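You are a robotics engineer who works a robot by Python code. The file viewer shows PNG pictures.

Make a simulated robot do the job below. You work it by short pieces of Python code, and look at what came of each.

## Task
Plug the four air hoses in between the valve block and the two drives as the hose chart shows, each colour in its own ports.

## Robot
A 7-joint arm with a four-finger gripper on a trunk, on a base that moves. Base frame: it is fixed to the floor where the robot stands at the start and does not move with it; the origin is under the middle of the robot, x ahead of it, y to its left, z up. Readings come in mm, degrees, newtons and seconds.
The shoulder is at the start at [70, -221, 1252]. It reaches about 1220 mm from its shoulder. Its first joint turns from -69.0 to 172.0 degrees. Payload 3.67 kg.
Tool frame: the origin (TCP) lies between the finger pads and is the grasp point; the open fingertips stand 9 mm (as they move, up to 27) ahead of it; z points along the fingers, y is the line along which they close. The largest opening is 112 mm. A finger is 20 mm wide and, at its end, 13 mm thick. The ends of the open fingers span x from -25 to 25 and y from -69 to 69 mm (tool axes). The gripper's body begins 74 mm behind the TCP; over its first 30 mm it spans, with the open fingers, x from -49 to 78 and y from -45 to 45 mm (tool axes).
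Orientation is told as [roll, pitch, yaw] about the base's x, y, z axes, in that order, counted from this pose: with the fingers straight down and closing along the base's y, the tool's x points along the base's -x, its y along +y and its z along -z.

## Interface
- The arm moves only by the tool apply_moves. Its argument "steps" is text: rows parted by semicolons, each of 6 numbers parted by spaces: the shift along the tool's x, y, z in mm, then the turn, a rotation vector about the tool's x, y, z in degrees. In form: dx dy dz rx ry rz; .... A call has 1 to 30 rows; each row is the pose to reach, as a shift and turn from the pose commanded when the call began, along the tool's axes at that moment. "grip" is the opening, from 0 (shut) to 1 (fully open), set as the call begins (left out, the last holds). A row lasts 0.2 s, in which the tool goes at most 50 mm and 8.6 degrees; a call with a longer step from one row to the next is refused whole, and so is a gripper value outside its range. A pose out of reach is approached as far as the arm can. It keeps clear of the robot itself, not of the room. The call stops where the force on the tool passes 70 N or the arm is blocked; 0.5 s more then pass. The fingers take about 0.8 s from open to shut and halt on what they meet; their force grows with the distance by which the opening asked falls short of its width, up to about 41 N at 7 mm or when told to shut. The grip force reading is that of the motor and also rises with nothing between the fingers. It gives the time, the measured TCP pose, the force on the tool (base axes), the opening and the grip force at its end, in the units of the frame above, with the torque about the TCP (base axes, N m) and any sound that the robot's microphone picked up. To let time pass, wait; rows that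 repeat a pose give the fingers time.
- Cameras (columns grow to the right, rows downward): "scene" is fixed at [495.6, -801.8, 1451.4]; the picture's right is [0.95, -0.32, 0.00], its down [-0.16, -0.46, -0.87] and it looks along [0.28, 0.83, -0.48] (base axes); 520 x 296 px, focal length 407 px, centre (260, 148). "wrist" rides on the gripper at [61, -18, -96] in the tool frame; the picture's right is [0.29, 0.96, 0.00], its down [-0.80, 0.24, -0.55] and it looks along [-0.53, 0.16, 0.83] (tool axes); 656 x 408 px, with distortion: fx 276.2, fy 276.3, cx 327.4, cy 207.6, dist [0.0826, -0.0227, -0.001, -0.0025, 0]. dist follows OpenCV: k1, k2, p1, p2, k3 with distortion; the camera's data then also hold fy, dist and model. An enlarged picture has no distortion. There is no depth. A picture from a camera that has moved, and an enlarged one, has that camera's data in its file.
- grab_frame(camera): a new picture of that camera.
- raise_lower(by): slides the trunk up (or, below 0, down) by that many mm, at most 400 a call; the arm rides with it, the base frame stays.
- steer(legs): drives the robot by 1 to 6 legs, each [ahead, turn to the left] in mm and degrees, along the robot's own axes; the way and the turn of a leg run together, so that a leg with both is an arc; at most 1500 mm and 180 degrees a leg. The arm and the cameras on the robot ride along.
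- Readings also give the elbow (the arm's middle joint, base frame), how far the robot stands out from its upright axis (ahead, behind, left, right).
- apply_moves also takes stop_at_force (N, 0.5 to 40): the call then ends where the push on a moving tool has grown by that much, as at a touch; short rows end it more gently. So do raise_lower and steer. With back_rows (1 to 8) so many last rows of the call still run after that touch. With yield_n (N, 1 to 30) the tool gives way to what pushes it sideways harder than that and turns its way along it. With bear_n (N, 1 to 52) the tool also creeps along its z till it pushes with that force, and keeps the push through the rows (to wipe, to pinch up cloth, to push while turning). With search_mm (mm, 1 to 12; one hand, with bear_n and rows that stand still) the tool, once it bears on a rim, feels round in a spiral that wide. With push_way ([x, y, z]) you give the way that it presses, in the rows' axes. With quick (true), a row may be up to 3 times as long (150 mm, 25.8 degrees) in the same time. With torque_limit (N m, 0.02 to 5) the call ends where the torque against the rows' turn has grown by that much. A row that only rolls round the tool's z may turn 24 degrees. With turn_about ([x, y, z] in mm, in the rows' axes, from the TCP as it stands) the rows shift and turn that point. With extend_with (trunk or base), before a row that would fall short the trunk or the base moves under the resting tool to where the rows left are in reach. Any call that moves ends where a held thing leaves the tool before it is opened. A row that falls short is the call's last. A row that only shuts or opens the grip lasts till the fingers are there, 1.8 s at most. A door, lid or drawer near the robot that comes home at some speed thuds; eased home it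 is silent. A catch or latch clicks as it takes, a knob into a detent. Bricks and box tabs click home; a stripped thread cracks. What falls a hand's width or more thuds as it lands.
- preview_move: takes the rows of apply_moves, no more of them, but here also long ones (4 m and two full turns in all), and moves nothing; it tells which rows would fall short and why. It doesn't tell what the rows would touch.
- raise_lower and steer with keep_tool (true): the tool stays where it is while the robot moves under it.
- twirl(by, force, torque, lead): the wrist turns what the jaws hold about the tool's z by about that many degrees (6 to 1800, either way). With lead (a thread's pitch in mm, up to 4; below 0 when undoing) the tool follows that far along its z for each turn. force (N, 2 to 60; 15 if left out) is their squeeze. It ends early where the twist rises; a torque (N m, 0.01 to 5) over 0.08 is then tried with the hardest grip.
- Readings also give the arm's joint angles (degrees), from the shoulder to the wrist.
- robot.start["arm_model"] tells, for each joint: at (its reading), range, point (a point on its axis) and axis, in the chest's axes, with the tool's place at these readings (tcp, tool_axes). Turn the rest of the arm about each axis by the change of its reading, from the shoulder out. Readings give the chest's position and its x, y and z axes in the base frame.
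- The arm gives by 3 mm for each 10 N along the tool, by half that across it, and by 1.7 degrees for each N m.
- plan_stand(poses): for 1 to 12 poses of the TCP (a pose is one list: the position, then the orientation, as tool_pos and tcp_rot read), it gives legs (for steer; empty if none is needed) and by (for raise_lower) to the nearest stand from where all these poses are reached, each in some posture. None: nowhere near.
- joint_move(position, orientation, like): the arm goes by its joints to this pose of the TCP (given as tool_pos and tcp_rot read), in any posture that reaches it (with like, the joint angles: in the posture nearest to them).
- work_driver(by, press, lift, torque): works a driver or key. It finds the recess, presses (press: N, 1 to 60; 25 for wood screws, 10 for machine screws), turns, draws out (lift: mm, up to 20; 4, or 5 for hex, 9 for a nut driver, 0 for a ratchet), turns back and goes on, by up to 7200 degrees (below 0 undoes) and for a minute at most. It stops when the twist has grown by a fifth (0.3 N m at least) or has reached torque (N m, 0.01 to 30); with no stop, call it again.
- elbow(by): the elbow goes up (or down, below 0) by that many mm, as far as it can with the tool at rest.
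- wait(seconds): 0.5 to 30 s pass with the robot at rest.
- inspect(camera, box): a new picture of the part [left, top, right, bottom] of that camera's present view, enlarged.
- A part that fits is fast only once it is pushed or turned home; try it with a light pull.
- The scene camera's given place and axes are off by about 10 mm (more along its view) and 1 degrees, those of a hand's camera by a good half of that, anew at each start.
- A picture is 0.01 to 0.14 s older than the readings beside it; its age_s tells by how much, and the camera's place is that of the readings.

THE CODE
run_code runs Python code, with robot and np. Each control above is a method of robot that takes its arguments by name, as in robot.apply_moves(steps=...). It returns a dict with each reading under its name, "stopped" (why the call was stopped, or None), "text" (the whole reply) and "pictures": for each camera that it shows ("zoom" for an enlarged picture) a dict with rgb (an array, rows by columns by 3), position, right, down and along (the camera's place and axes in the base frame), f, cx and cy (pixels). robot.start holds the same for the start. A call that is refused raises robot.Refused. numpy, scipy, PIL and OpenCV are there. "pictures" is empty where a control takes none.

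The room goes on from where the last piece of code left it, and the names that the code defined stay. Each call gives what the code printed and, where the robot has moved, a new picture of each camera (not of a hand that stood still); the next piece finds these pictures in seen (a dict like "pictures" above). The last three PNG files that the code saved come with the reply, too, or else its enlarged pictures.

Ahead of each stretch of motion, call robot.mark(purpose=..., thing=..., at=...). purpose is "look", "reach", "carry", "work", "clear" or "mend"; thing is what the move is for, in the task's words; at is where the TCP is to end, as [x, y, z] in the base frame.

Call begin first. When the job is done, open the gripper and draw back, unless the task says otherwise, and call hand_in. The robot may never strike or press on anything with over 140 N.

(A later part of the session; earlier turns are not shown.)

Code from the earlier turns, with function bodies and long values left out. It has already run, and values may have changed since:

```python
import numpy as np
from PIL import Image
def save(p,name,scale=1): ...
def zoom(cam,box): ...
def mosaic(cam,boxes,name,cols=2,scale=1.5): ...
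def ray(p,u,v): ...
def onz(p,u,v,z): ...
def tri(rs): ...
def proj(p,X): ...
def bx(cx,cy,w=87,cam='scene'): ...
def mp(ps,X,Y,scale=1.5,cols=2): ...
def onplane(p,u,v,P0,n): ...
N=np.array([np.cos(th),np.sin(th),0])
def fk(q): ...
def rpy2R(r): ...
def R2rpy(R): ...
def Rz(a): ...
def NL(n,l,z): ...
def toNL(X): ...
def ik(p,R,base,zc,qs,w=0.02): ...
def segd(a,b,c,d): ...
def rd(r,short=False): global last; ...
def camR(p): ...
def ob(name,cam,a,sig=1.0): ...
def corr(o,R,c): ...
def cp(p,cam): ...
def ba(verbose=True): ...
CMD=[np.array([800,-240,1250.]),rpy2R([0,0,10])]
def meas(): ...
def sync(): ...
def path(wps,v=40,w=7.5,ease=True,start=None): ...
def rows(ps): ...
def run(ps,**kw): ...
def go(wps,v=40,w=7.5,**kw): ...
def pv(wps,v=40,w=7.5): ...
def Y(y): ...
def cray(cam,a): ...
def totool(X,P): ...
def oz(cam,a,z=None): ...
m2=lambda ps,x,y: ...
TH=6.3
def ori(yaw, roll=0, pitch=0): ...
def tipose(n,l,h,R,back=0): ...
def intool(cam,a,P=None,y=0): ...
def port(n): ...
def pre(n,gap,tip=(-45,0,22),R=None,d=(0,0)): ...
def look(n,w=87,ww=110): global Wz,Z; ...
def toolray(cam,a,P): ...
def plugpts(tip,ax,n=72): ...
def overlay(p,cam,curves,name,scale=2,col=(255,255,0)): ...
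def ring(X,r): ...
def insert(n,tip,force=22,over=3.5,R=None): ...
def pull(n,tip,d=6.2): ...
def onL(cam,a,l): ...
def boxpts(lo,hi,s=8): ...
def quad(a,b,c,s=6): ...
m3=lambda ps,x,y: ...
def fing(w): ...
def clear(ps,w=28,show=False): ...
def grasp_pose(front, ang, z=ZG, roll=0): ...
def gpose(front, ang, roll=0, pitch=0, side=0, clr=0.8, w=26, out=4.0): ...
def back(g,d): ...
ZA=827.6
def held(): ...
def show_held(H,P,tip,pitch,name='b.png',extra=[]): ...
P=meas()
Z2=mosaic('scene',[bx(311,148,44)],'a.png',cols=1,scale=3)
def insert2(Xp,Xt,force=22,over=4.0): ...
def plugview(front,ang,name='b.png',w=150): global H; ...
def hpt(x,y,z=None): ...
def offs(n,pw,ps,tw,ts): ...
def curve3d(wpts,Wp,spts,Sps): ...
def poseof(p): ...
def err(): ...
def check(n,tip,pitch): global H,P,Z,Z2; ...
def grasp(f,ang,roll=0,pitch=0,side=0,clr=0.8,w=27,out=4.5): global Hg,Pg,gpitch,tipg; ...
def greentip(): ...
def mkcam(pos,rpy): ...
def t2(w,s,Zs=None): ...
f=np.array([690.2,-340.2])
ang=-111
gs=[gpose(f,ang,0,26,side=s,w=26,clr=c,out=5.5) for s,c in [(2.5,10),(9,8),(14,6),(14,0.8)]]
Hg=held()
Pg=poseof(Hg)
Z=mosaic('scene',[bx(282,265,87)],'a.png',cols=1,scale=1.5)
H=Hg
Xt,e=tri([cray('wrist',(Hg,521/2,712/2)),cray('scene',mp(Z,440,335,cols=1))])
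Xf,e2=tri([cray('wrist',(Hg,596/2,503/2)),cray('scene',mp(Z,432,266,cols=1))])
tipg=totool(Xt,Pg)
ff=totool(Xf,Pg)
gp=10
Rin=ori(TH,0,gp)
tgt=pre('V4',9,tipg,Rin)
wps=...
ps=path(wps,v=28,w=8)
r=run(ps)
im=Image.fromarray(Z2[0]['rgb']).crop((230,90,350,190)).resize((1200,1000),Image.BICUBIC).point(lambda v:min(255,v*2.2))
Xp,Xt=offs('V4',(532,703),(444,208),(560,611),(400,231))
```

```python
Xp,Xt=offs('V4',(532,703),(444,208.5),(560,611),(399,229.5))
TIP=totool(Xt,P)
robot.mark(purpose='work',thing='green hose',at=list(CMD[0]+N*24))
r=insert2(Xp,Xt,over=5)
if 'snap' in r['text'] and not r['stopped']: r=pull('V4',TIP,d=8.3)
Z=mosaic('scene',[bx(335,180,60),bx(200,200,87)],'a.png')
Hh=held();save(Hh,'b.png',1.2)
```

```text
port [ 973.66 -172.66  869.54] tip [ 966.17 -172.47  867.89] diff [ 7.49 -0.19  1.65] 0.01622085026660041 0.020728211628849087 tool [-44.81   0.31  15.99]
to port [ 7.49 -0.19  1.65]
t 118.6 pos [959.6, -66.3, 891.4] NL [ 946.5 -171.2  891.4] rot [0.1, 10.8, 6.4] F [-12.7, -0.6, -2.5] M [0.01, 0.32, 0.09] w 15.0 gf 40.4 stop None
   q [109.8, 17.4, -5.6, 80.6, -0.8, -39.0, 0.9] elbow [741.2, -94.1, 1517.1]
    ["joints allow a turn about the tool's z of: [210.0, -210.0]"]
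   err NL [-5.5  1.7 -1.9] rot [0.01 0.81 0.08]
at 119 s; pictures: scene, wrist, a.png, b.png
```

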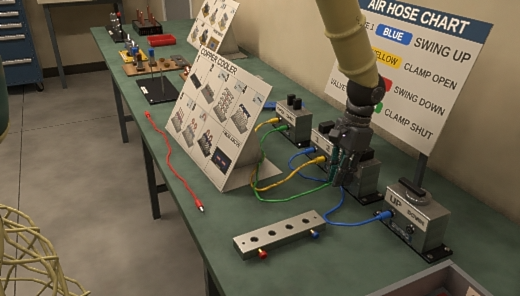

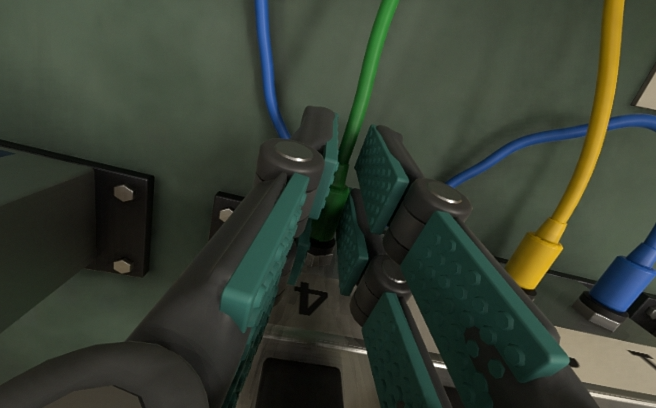

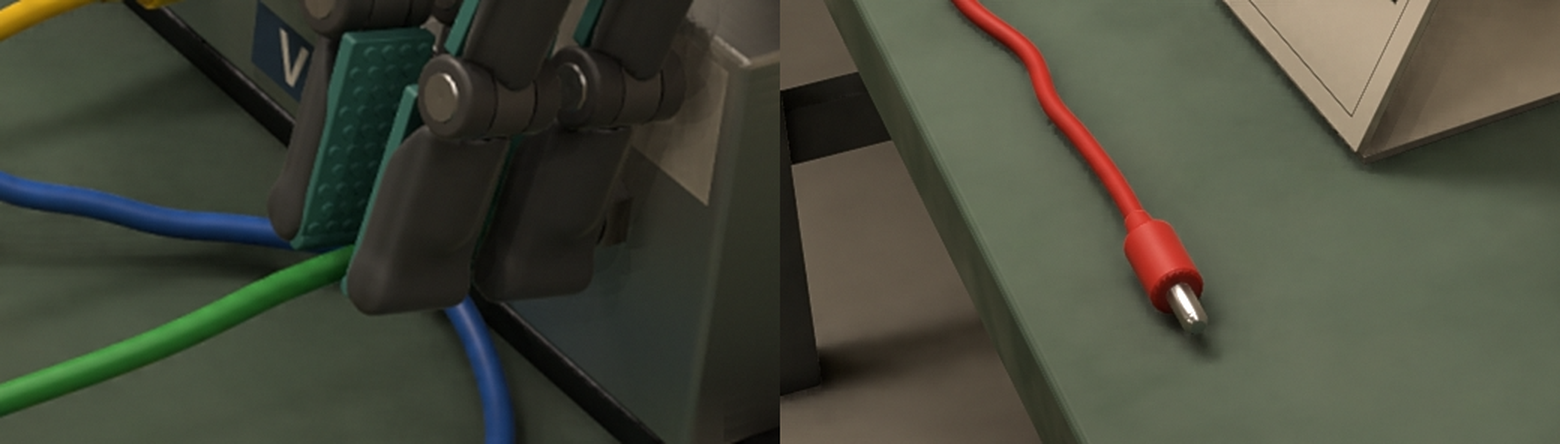

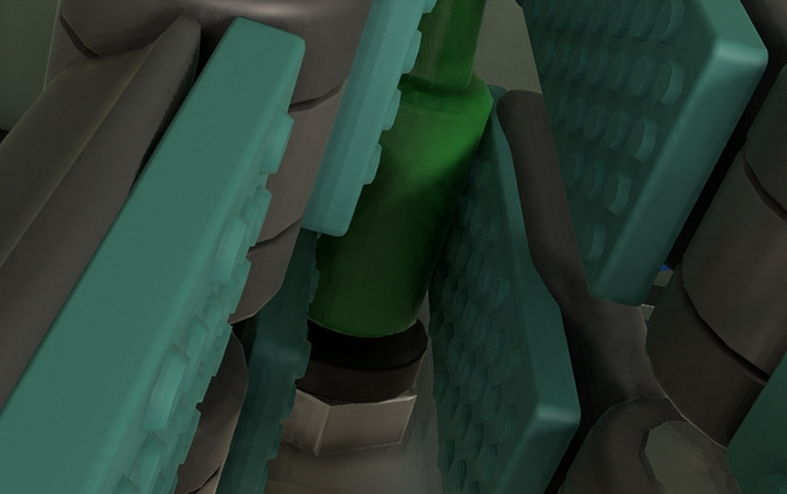

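```python
p,R=CMD
r=run([(p+N*1.5,R),(p+N*3.0,R),(p+N*3.0,R)])
Hh2=held()
Image.fromarray(np.hstack([Hh['rgb'],Hh2['rgb']])).save('b.png')
print(toNL(poseof(Hh)[0]),toNL(poseof(Hh2)[0]))
```

```text
t 119.2 pos [961.7, -66.7, 891.4] NL [ 948.6 -171.8  891.4] rot [0.1, 10.8, 6.5] F [-16.7, 1.5, -1.4] M [0.03, 0.36, 0.11] w 15.0 gf 41.1 stop None
   q [109.5, 17.4, -5.5, 80.1, -0.8, -39.4, 0.8] elbow [741.2, -94.2, 1512.6]
    ["joints allow a turn about the tool's z of: [210.0, -210.0]", 'heard: snap']
   err NL [-6.4  1.  -1.9] rot [0.01 0.81 0.18]
[ 947.1  -171.76  892.65] [ 949.29 -171.33  892.01]
at 119 s; pictures: scene, wrist, b.png
```

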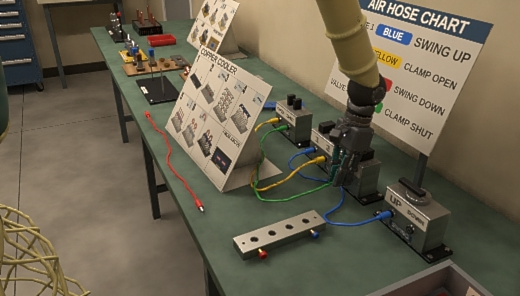

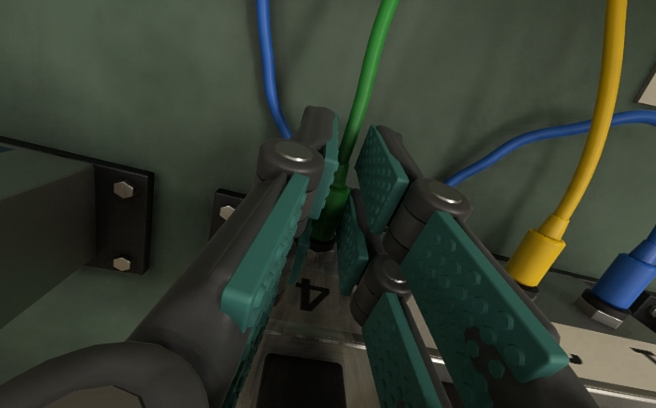

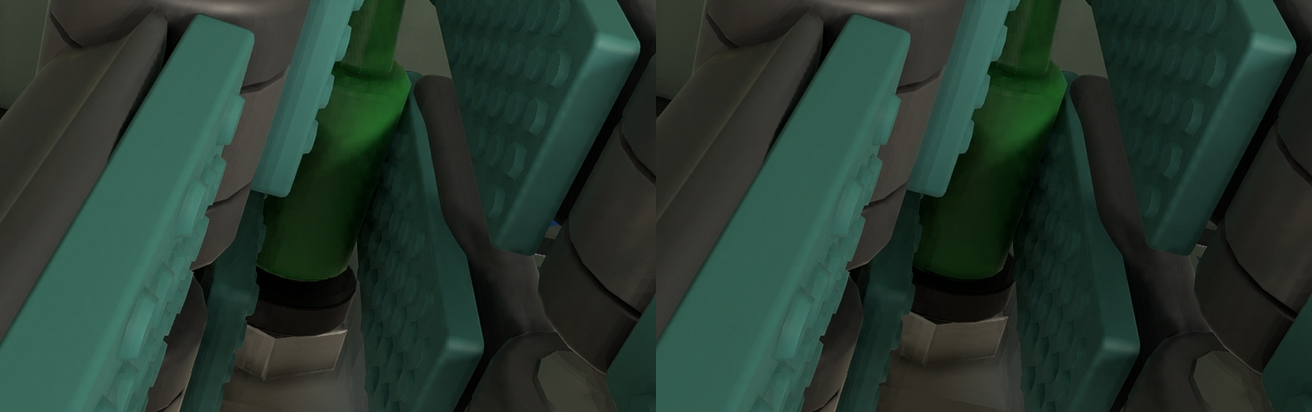

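```python
r=pull('V4',TIP,d=9.8)
Hh3=held()
Image.fromarray(np.hstack([Hh2['rgb'],Hh3['rgb']])).save('b.png')
Z=mosaic('scene',[bx(280,124,44),bx(315,156,44),bx(385,214,44),bx(200,203,87)],'a.png')
```

```text
t 119.9 pos [961.3, -66.8, 890.9] NL [ 948.2 -171.9  890.9] rot [0.1, 9.8, 6.5] F [7.2, 2.7, -5.6] M [0.02, 0.03, 0.05] w 15.0 gf 41.0 stop None
   q [110.1, 17.4, -5.7, 81.3, -0.8, -37.7, 0.9] elbow [744.2, -97.4, 1519.2]
    ["joints allow a turn about the tool's z of: [210.0, -210.0]"]
   err NL [ 2.9  1.  -2.4] rot [ 0.12 -0.19  0.18]
tip rel port [15.73  1.64 -2.59] F [ 7.45  1.89 -5.6 ]
at 120 s; pictures: scene, wrist, b.png, a.png
```

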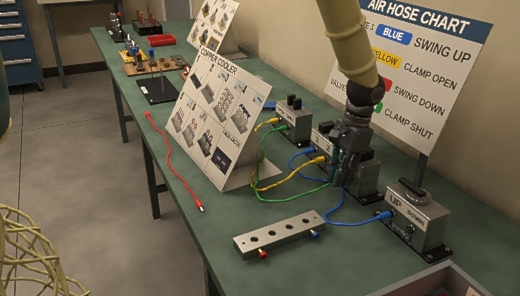

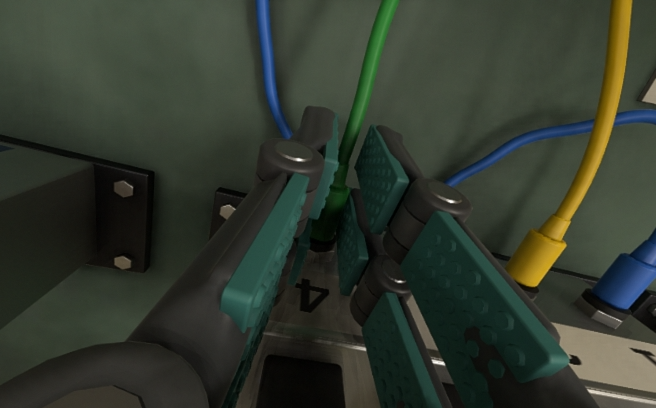

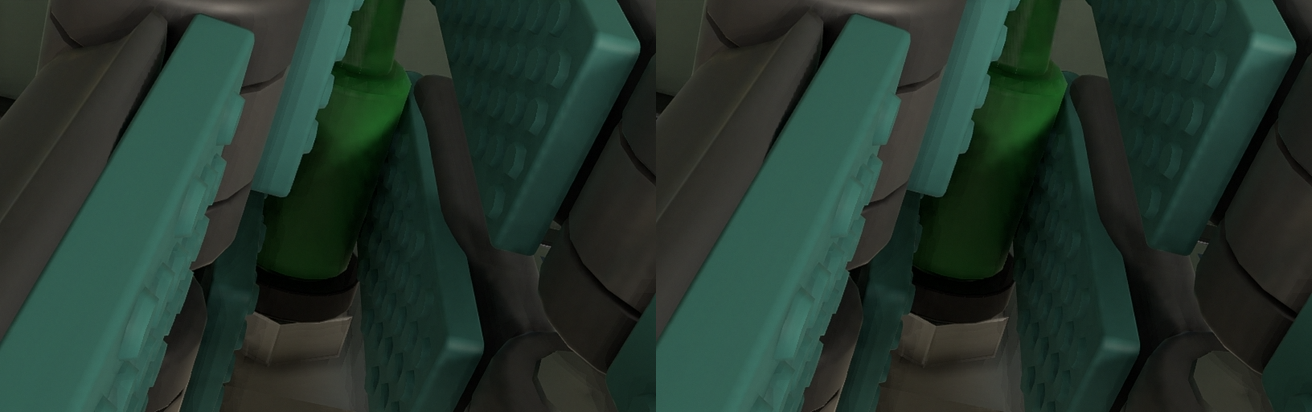

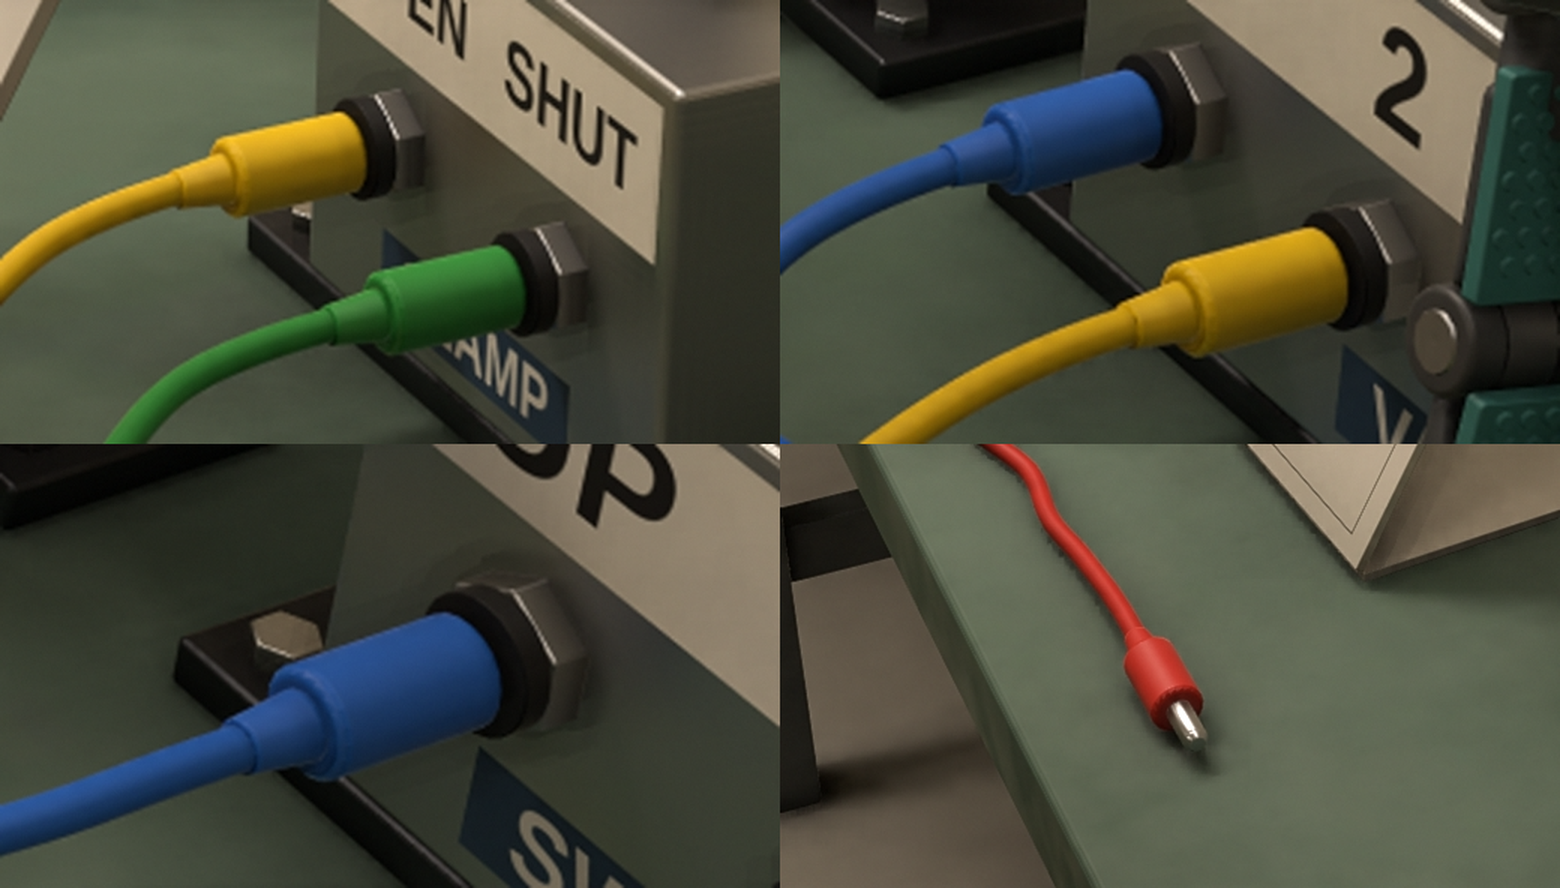

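```python
f=toNL(oz('scene',mp(Z,1177,708),ZA));rr=toNL(oz('scene',mp(Z,1148,658),ZA));print(f,rr)
g=gpose(f,-90,0,0,w=28,clr=0.5,out=5);hov=back(g,45)
wps=[(CMD[0]+NL(-8,0,40),CMD[1]),(NL(800,-170,945),ori(TH-35,0,6)),(NL(670,-110,925),ori(TH-75,0,2)),hov]
ps=[(CMD[0]+N*3,CMD[1])]+path(wps,v=42,w=8)
clear(ps+[g],w=28);pv(wps+[g])
```

```text
[613.57 -77.84 827.6 ] [613.27 -53.41 827.6 ]
n 16 {('fing', 'ports'): (4, 0), ('fing', 'blocks'): (8, 0), ('body', 'blocks'): (16, 0), ('fing', 'sign'): (43, 15)} q end [111.  16.   9. 127.  43.  21.  57.]
16 every row is in reach
at 120 s; pictures: scene, wrist
```

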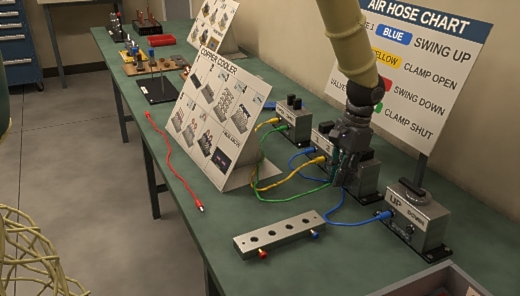

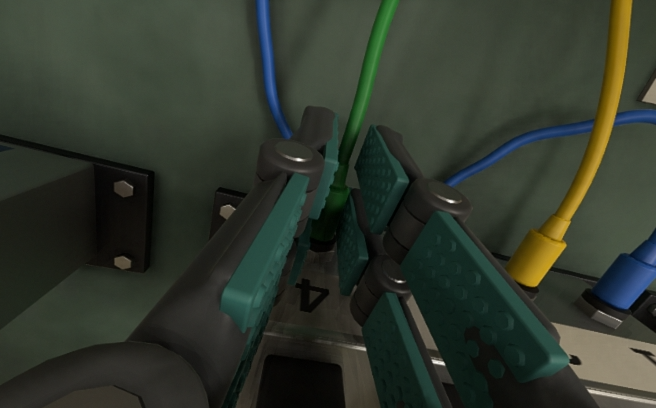

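```python
robot.mark(purpose='reach',thing='red hose',at=list(g[0]))
r=run(ps,grip=27/112)
plugview(f,-90,w=170)
Z=mosaic('scene',[bx(318,160,44),bx(337,181,44)],'a.png')
```

```text
t 123.8 pos [615.1, 19.9, 892.6] NL [613.6 -47.7 892.6] rot [0.1, 0.2, -83.7] F [0.5, 0.5, 0.5] M [0.02, 0.02, -0.02] w 27.3 gf 0.1 stop None
   q [116.6, 14.2, 8.2, 130.2, 45.4, 19.3, 55.7] elbow [717.8, -67.6, 1577.6]
    ["joints allow a turn about the tool's z of: [160.0, -350.0]"]
   err NL [-0.   0.1  0.3] rot [ 0.21 -0.08 -0.  ]
at 124 s; pictures: scene, wrist, b.png, a.png
```

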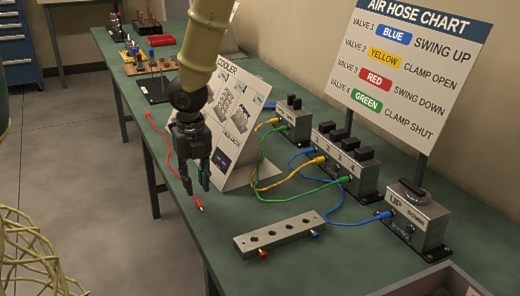

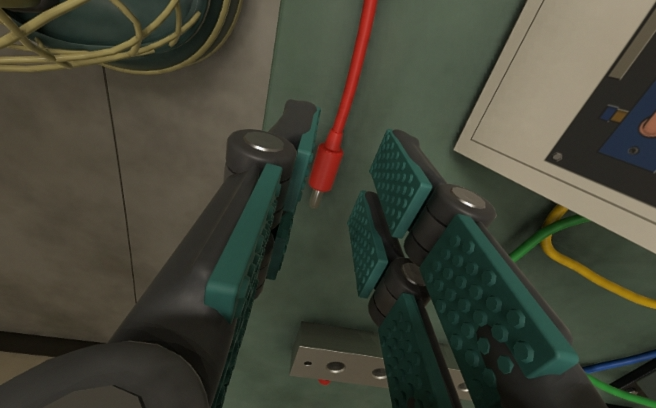

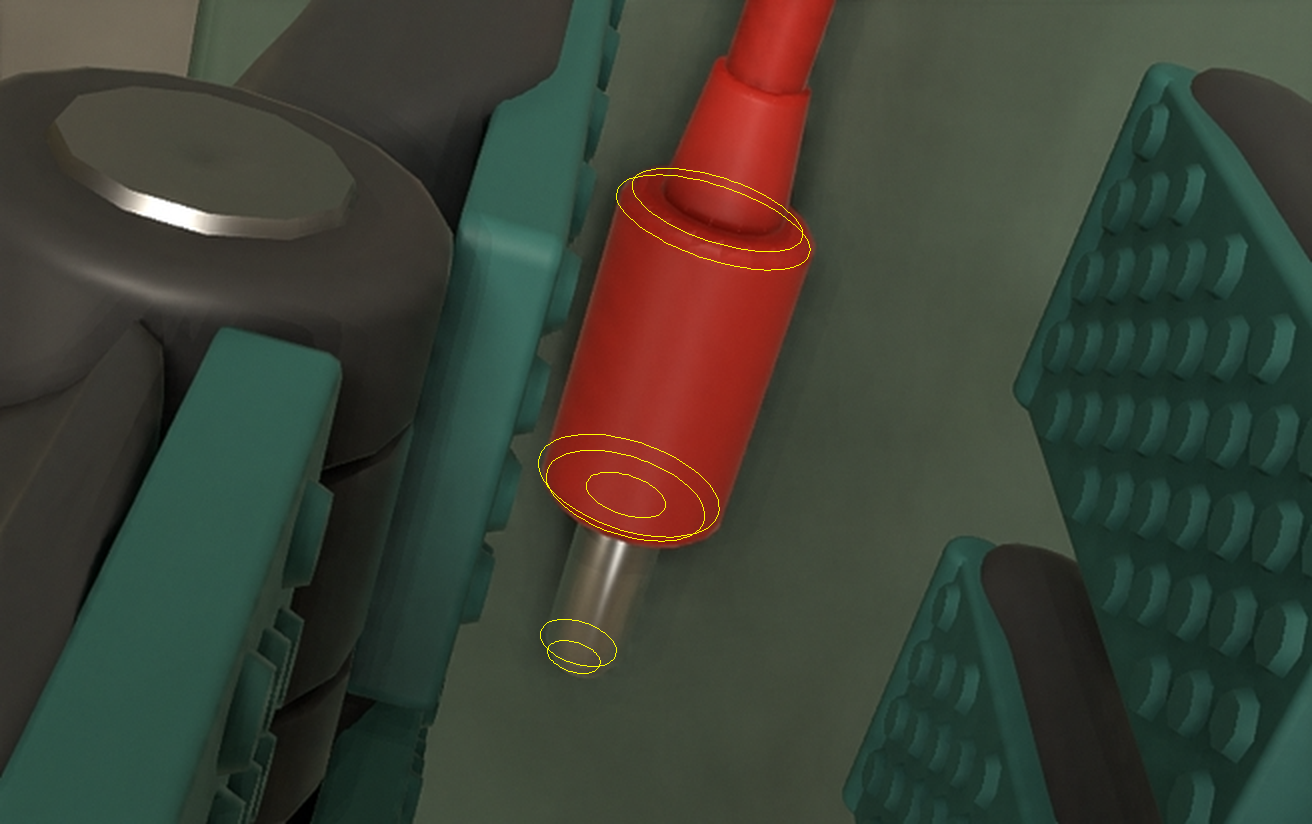

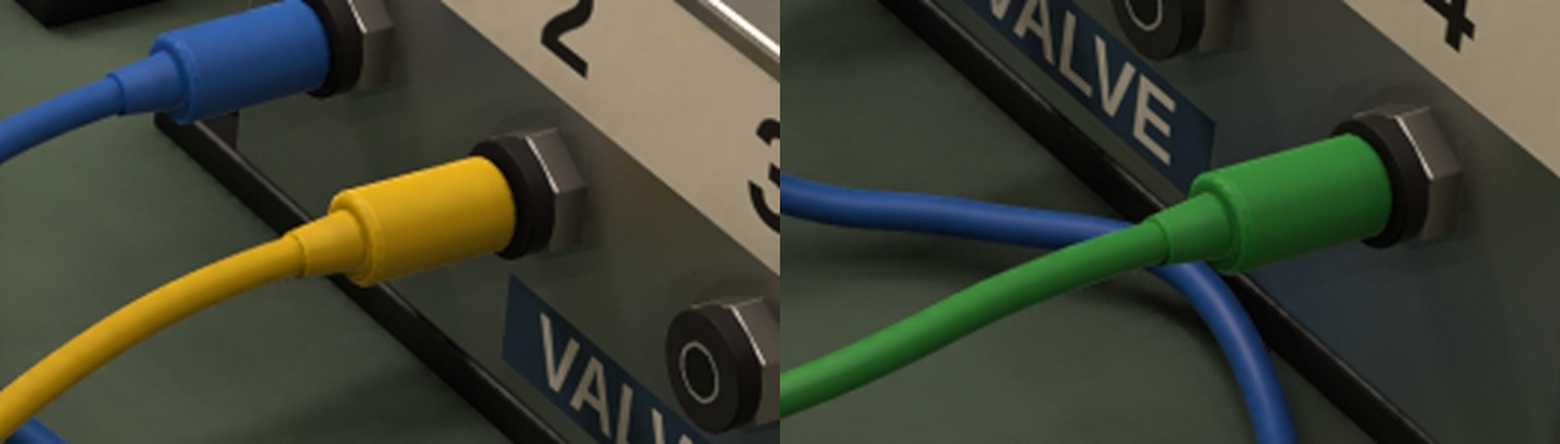

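```python
f=hpt(630,499);print(f)
r=grasp(f,-90,0,0,side=0,w=27,out=5,clr=0.4)
Z=mosaic('scene',[bx(200,200,87)],'a.png',cols=1)
Rin=ori(TH,0,0)
tgt=pre('SD',9,tipg,Rin);print(toNL(tgt[0]))
wps=[(NL(616,-100,895),ori(TH-90)),(NL(632,-290,1005),ori(TH-88)),(NL(680,-440,1085),ori(TH-76)),(NL(825,-425,1010),ori(TH-35)),(NL(900,-393,908),ori(TH-5)),tgt]
ps=path(wps,v=36,w=8);clear(ps,w=15);pv(wps)
```

```text
[613.98 -78.13 827.6 ]
t 125.3 pos [614.7, 18.9, 848.5] NL [613.1 -48.7 848.5] rot [0.1, 0.2, -83.7] F [0.1, 0.8, 0.7] M [0.03, -0.01, -0.01] w 27.3 gf 0.1 stop None
   q [110.6, 16.0, 9.8, 126.8, 42.9, 21.9, 56.1] elbow [738.1, -74.4, 1526.1]
    ["joints allow a turn about the tool's z of: [160.0, -340.0]"]
   err NL [-0.9 -0.5  1.3] rot [ 0.21 -0.08 -0.  ]
t 126.0 pos [614.9, 18.7, 848.0] NL [613.2 -48.9 848. ] rot [0.1, 0.2, -83.7] F [0.5, 0.5, -0.5] M [0.0, -0.02, 0.0] w 15.1 gf 41.2 stop None
   q [110.6, 16.0, 9.8, 126.7, 42.8, 21.9, 56.1] elbow [738.1, -74.4, 1526.1]
    ['mean force: [0.23, -0.06, 0.13]', "joints allow a turn about the tool's z of: [160.0, -340.0]"]
   err NL [-0.7 -0.8  0.8] rot [ 0.21 -0.08 -0.  ]
ft [-30.02  -1.42  21.4 ] tip [-46.32   0.    21.4 ]
[ 920.17 -386.76  891.85]
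n 25 {('fing', 'ports'): (29, 24), ('body', 'blocks'): (40, 24), ('fing', 'blocks'): (42, 24)} q end [116.  36. -11.  87. -11. -24.  -9.]
24 every row is in reach
at 126 s; pictures: scene, wrist, b.png, a.png
```

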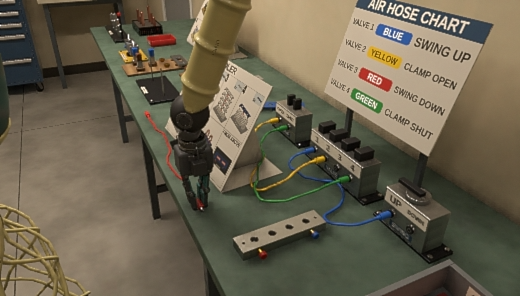

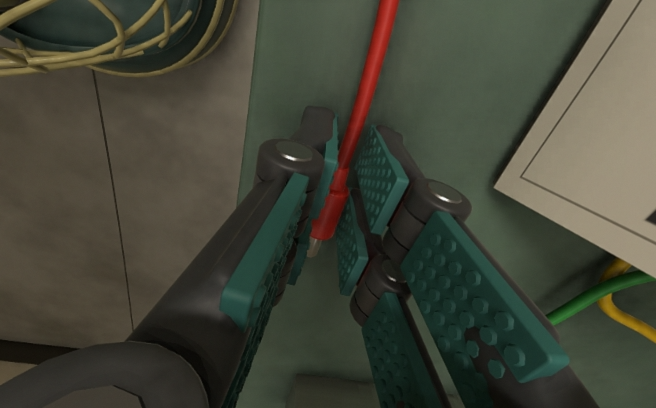

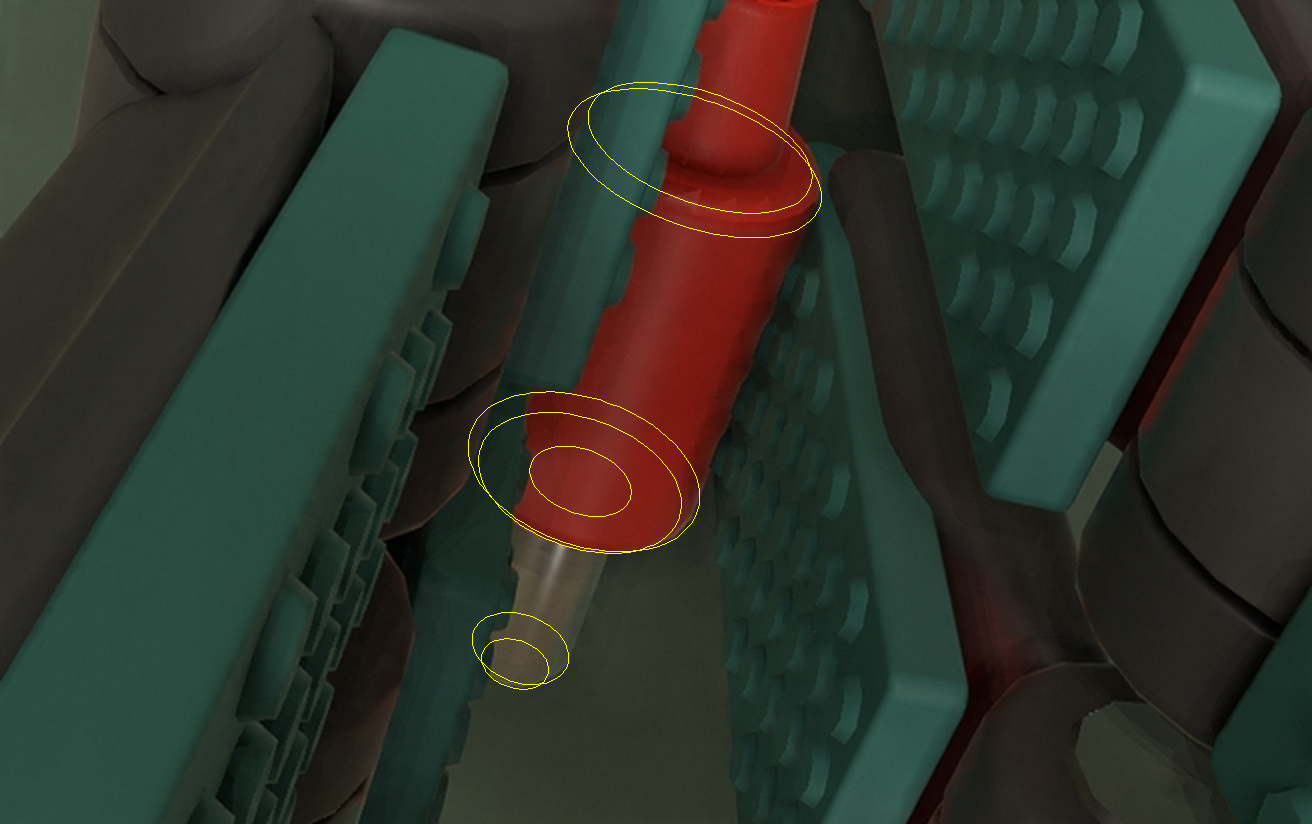

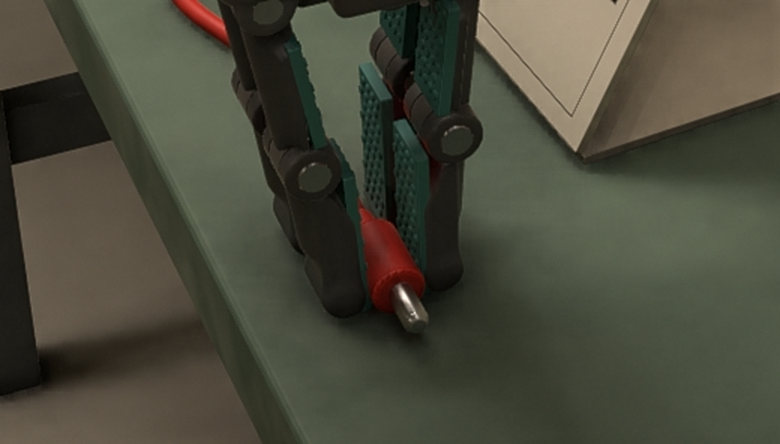

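```python
Xt,e=tri([cray('wrist',(Hg,524/2,663/2)),cray('scene',mp(Z,417,324,cols=1))]);print(totool(Xt,Pg),e)
robot.mark(purpose='carry',thing='red hose',at=list(pre('SD',-16,tipg,Rin)[0]))
r=run(ps)
check('SD',tipg,0)
```

```text
[-45.25  -0.47  20.81] [0.8929508866734204, 0.892950886673369]
t 132.0 pos [957.5, -283.9, 891.3] NL [ 920.6 -387.3  891.3] rot [-0.1, 0.2, 6.3] F [-0.3, 0.0, 0.3] M [-0.01, -0.02, -0.01] w 15.1 gf 40.4 stop None
   q [116.3, 35.4, -11.4, 87.2, -10.9, -24.5, -8.2] elbow [728.2, -265.1, 1537.5]
    ["joints allow a turn about the tool's z of: [230.0, -200.0]"]
   err NL [ 0.4 -0.5 -0.6] rot [-0.12  0.19  0.  ]
tip rel port [-7.75  0.15  0.41] port px [529.27 638.27] [453.6  198.16] tip px [554.81 574.28] [403.85 213.01]
at 132 s; pictures: scene, wrist, b.png, a.png
```

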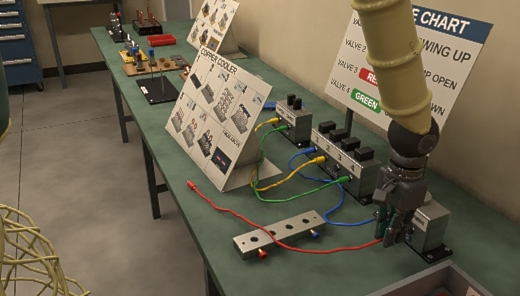

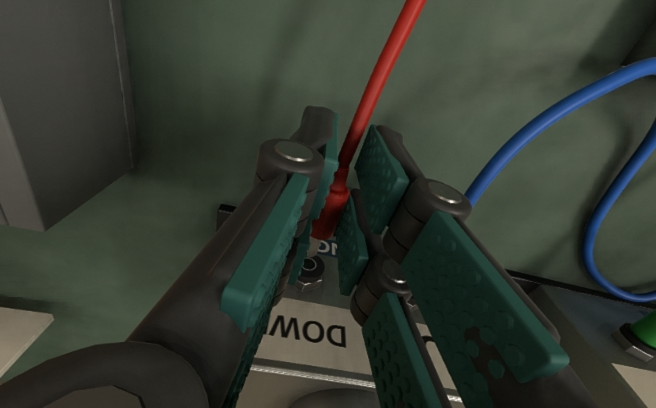

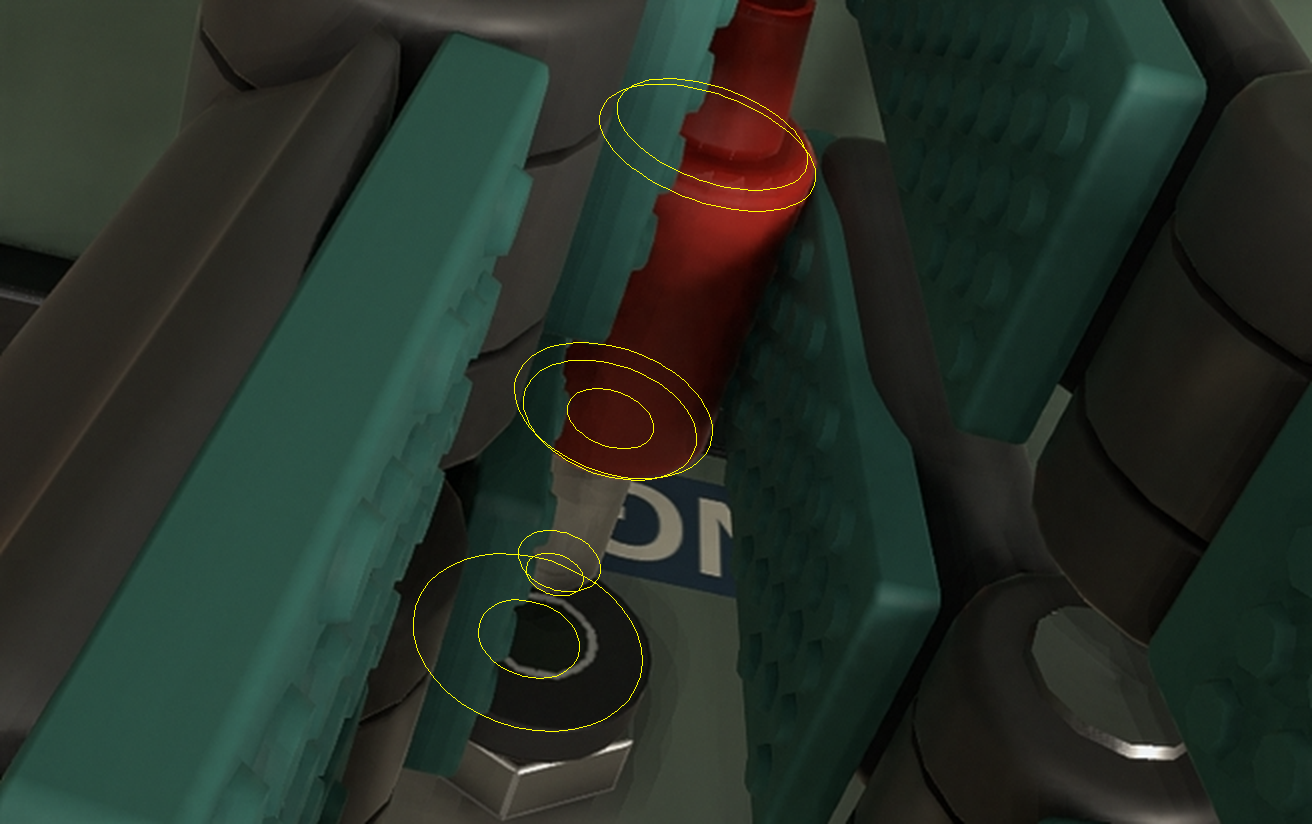

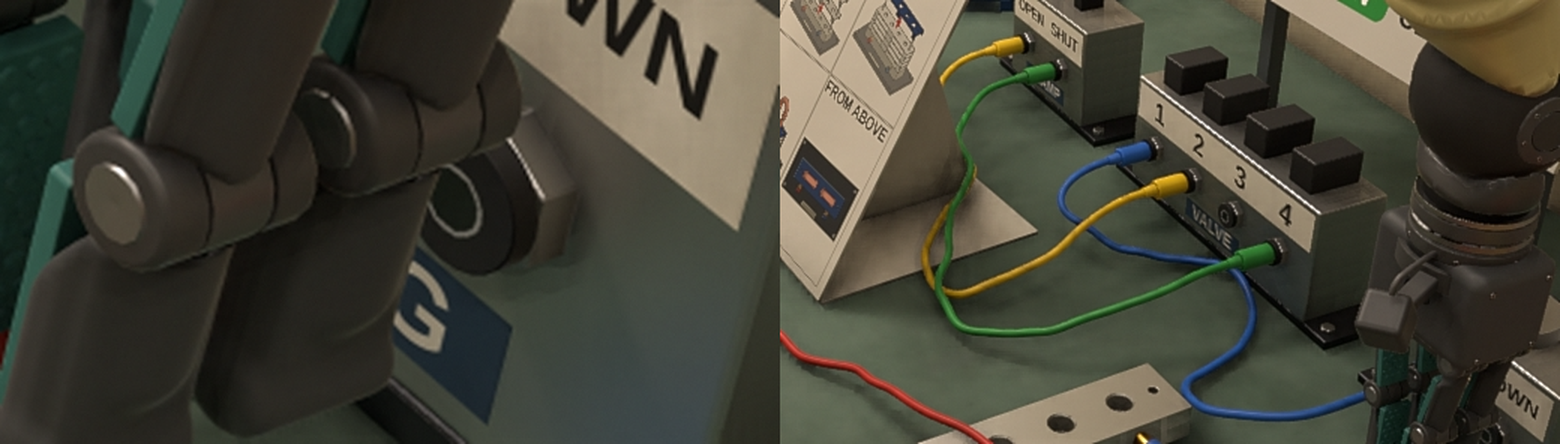

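```python
Xp,e=tri([cray('wrist',(H,545/2,636/2)),cray('scene',mp(Z2,454,200))]);print(toNL(Xp),e)
o,d=cray('wrist',(H,562/2,572/2));ot=totool(o,P);dt=P[1].T@d;TIP=ot+dt*(21.1-ot[2])/dt[2];Xt=P[0]+P[1]@TIP;print(TIP,toNL(Xt))
robot.mark(purpose='work',thing='red hose',at=list(CMD[0]+N*24))
r=insert2(Xp,Xt,over=5.3)
Ha=zoom('wrist',bx(323,240,110,'wrist'));save(Ha,'b.png',1.2)
```

```text
[ 977.61 -385.11  867.91] [0.15491006971188725, 0.1549100697115736]
[-45.64   0.42  21.1 ] [ 967.06 -386.2   871.17]
to port [10.55  1.08 -3.25]
t 134.0 pos [982.5, -279.4, 889.6] NL [ 945.9 -385.5  889.6] rot [-0.3, 0.5, 6.0] F [-14.1, -4.4, 5.5] M [-0.04, 0.05, -0.07] w 15.1 gf 40.8 stop None
   q [114.0, 35.0, -9.7, 82.6, -10.2, -27.8, -8.1] elbow [735.1, -259.6, 1520.5]
    ["joints allow a turn about the tool's z of: [230.0, -200.0]", 'heard: snap']
   err NL [-5.1  0.2  1. ] rot [-0.35  0.46 -0.3 ]
at 134 s; pictures: scene, wrist, b.png
```

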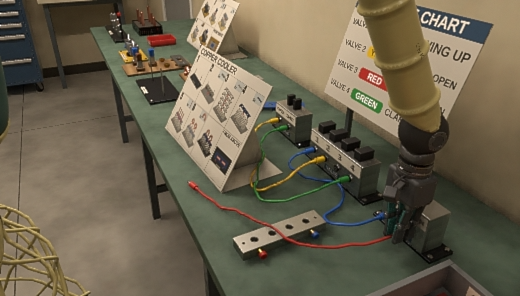

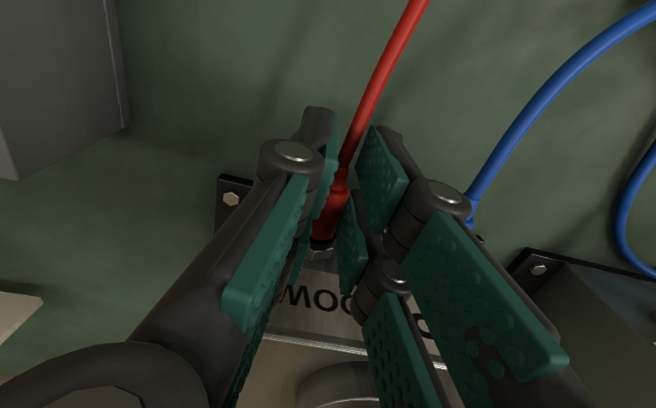

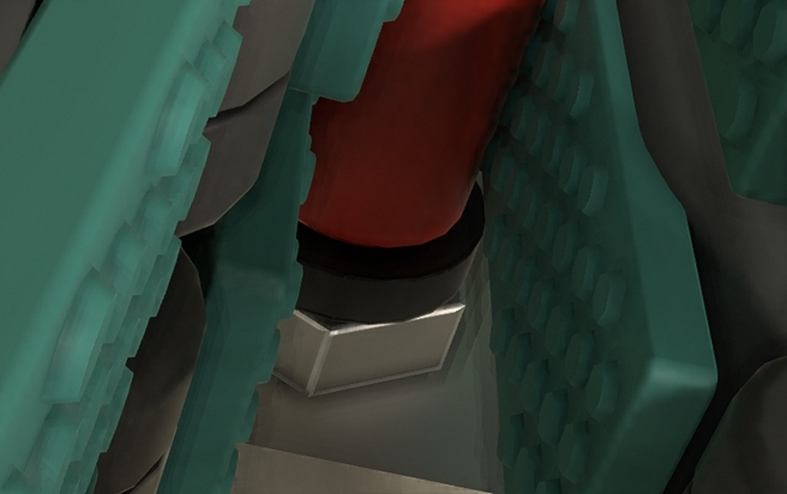

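```python
p,R=CMD;q=p+NL(0,-0.7,2.0)
r=run([(q-N*5,R),(q-N*9,R),(q-N*9,R)]);print(toNL(r['ft_force']))
Hb=zoom('wrist',bx(323,240,110,'wrist'));Image.fromarray(np.hstack([Ha['rgb'],Hb['rgb']])).save('b.png')
Z=mosaic('scene',[bx(200,190,87),bx(280,230,200)],'a.png')
```

```text
t 134.7 pos [982.3, -279.6, 889.2] NL [ 945.7 -385.7  889.2] rot [-0.1, -0.1, 6.1] F [8.7, -1.5, -2.4] M [-0.04, -0.15, -0.06] w 15.1 gf 41.3 stop None
   q [114.6, 35.3, -10.0, 83.6, -10.4, -26.5, -8.3] elbow [729.6, -263.1, 1527.2]
    ["joints allow a turn about the tool's z of: [230.0, -200.0]"]
   err NL [ 3.7  0.7 -1.4] rot [-0.09 -0.11 -0.2 ]
[ 8.48 -2.45 -2.4 ]
at 135 s; pictures: scene, wrist, b.png, a.png
```

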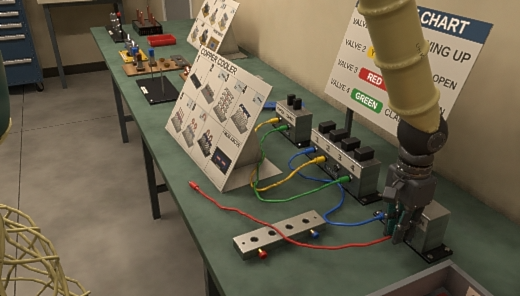

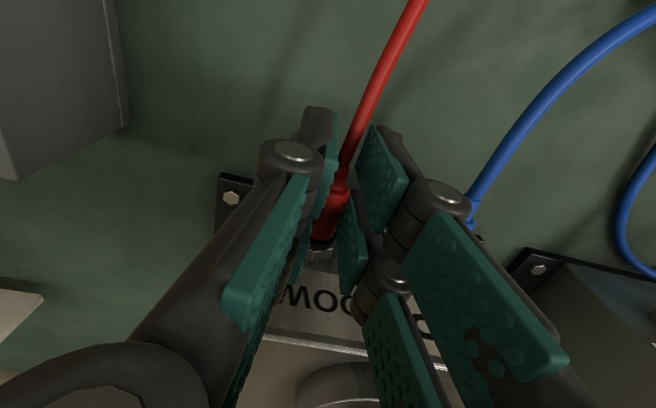

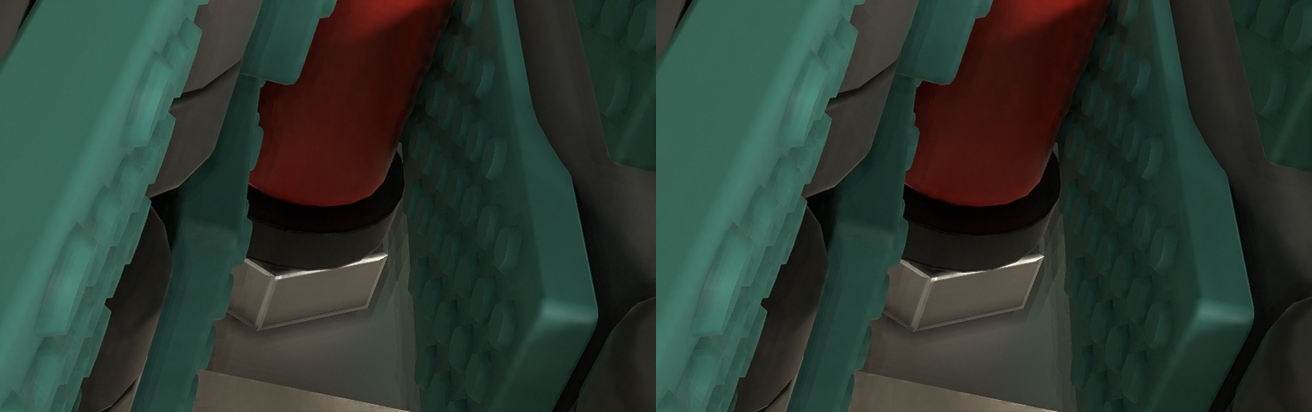

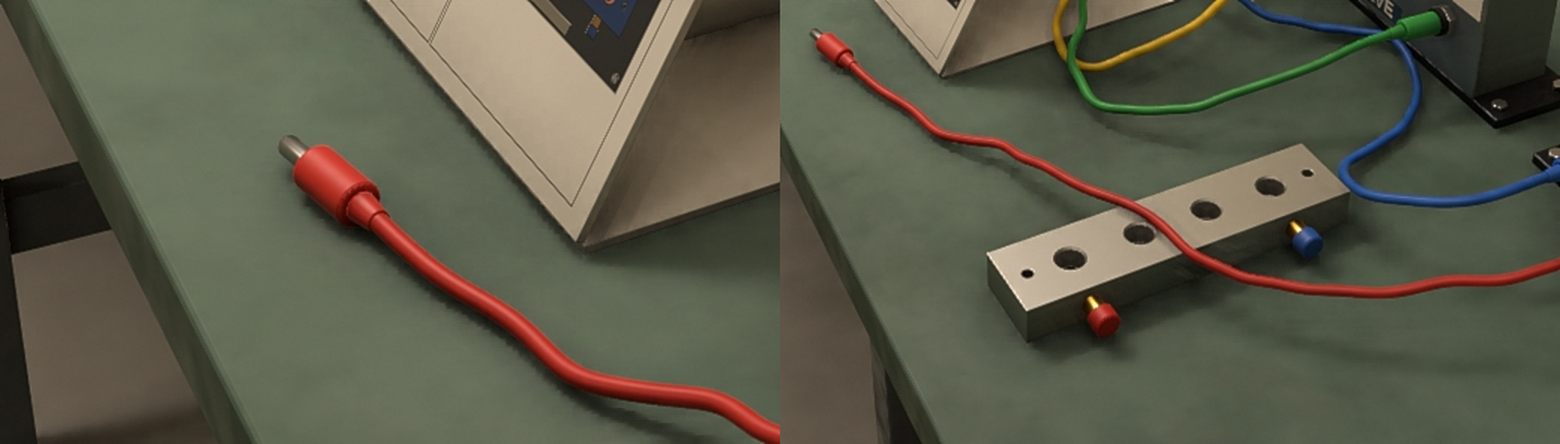

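```python
t=toNL(oz('scene',mp(Z,287,144),ZA));f=toNL(oz('scene',mp(Z,312,166),ZA));rr=toNL(oz('scene',mp(Z,361,204),ZA));ang=np.degrees(np.arctan2(t[1]-rr[1],t[0]-rr[0]));print(t,f,rr,ang)
g=gpose(f,ang,0,0,w=27,clr=0.5,out=5);hov=back(g,45)
wps=[(CMD[0]+NL(-8,0,40),CMD[1]),(NL(790,-270,950),ori(TH+40,0,0)),(NL(650,-90,925),ori(TH+ang-12,0,0)),hov]
ps=[(CMD[0]+N*3,CMD[1])]+path(wps,v=42,w=8)
clear(ps+[g],w=27);pv(wps+[g])
```

```text
[619.34  43.25 827.6 ] [622.71  29.19 827.6 ] [629.93   4.79 827.6 ] 105.40073136286297
n 19 {('fing', 'ports'): (4, 0), ('fing', 'blocks'): (17, 0), ('fing', 'sign'): (20, 18), ('body', 'blocks'): (30, 0)} q end [112. -13.  -3. 123. -37.  14. -40.]
19 every row is in reach
at 135 s; pictures: scene, wrist
```

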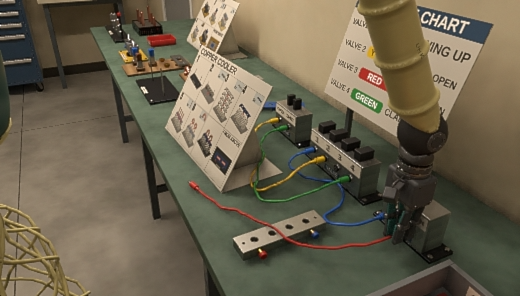

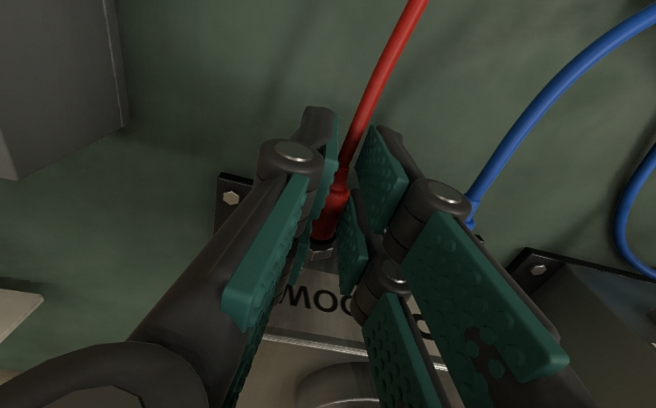

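```python
robot.mark(purpose='reach',thing='red hose',at=list(g[0]))
r=run(ps,grip=27/112)
plugview(f,ang,w=170)
Z=mosaic('scene',[bx(385,214,44),bx(407,232,44)],'a.png')
```

```text
t 138.9 pos [628.0, 67.9, 893.2] NL [631.7  -1.4 893.2] rot [-0.4, 0.1, 111.8] F [0.3, -0.9, 0.8] M [-0.01, 0.02, -0.03] w 27.4 gf 0.0 stop None
   q [118.2, -11.6, -1.8, 126.4, -38.3, 11.1, -39.6] elbow [624.3, 138.0, 1591.7]
    ["joints allow a turn about the tool's z of: [350.0, -160.0]"]
   err NL [ 1.  -1.7  0.9] rot [ 0.06 -0.41  0.1 ]
at 139 s; pictures: scene, wrist, b.png, a.png
```

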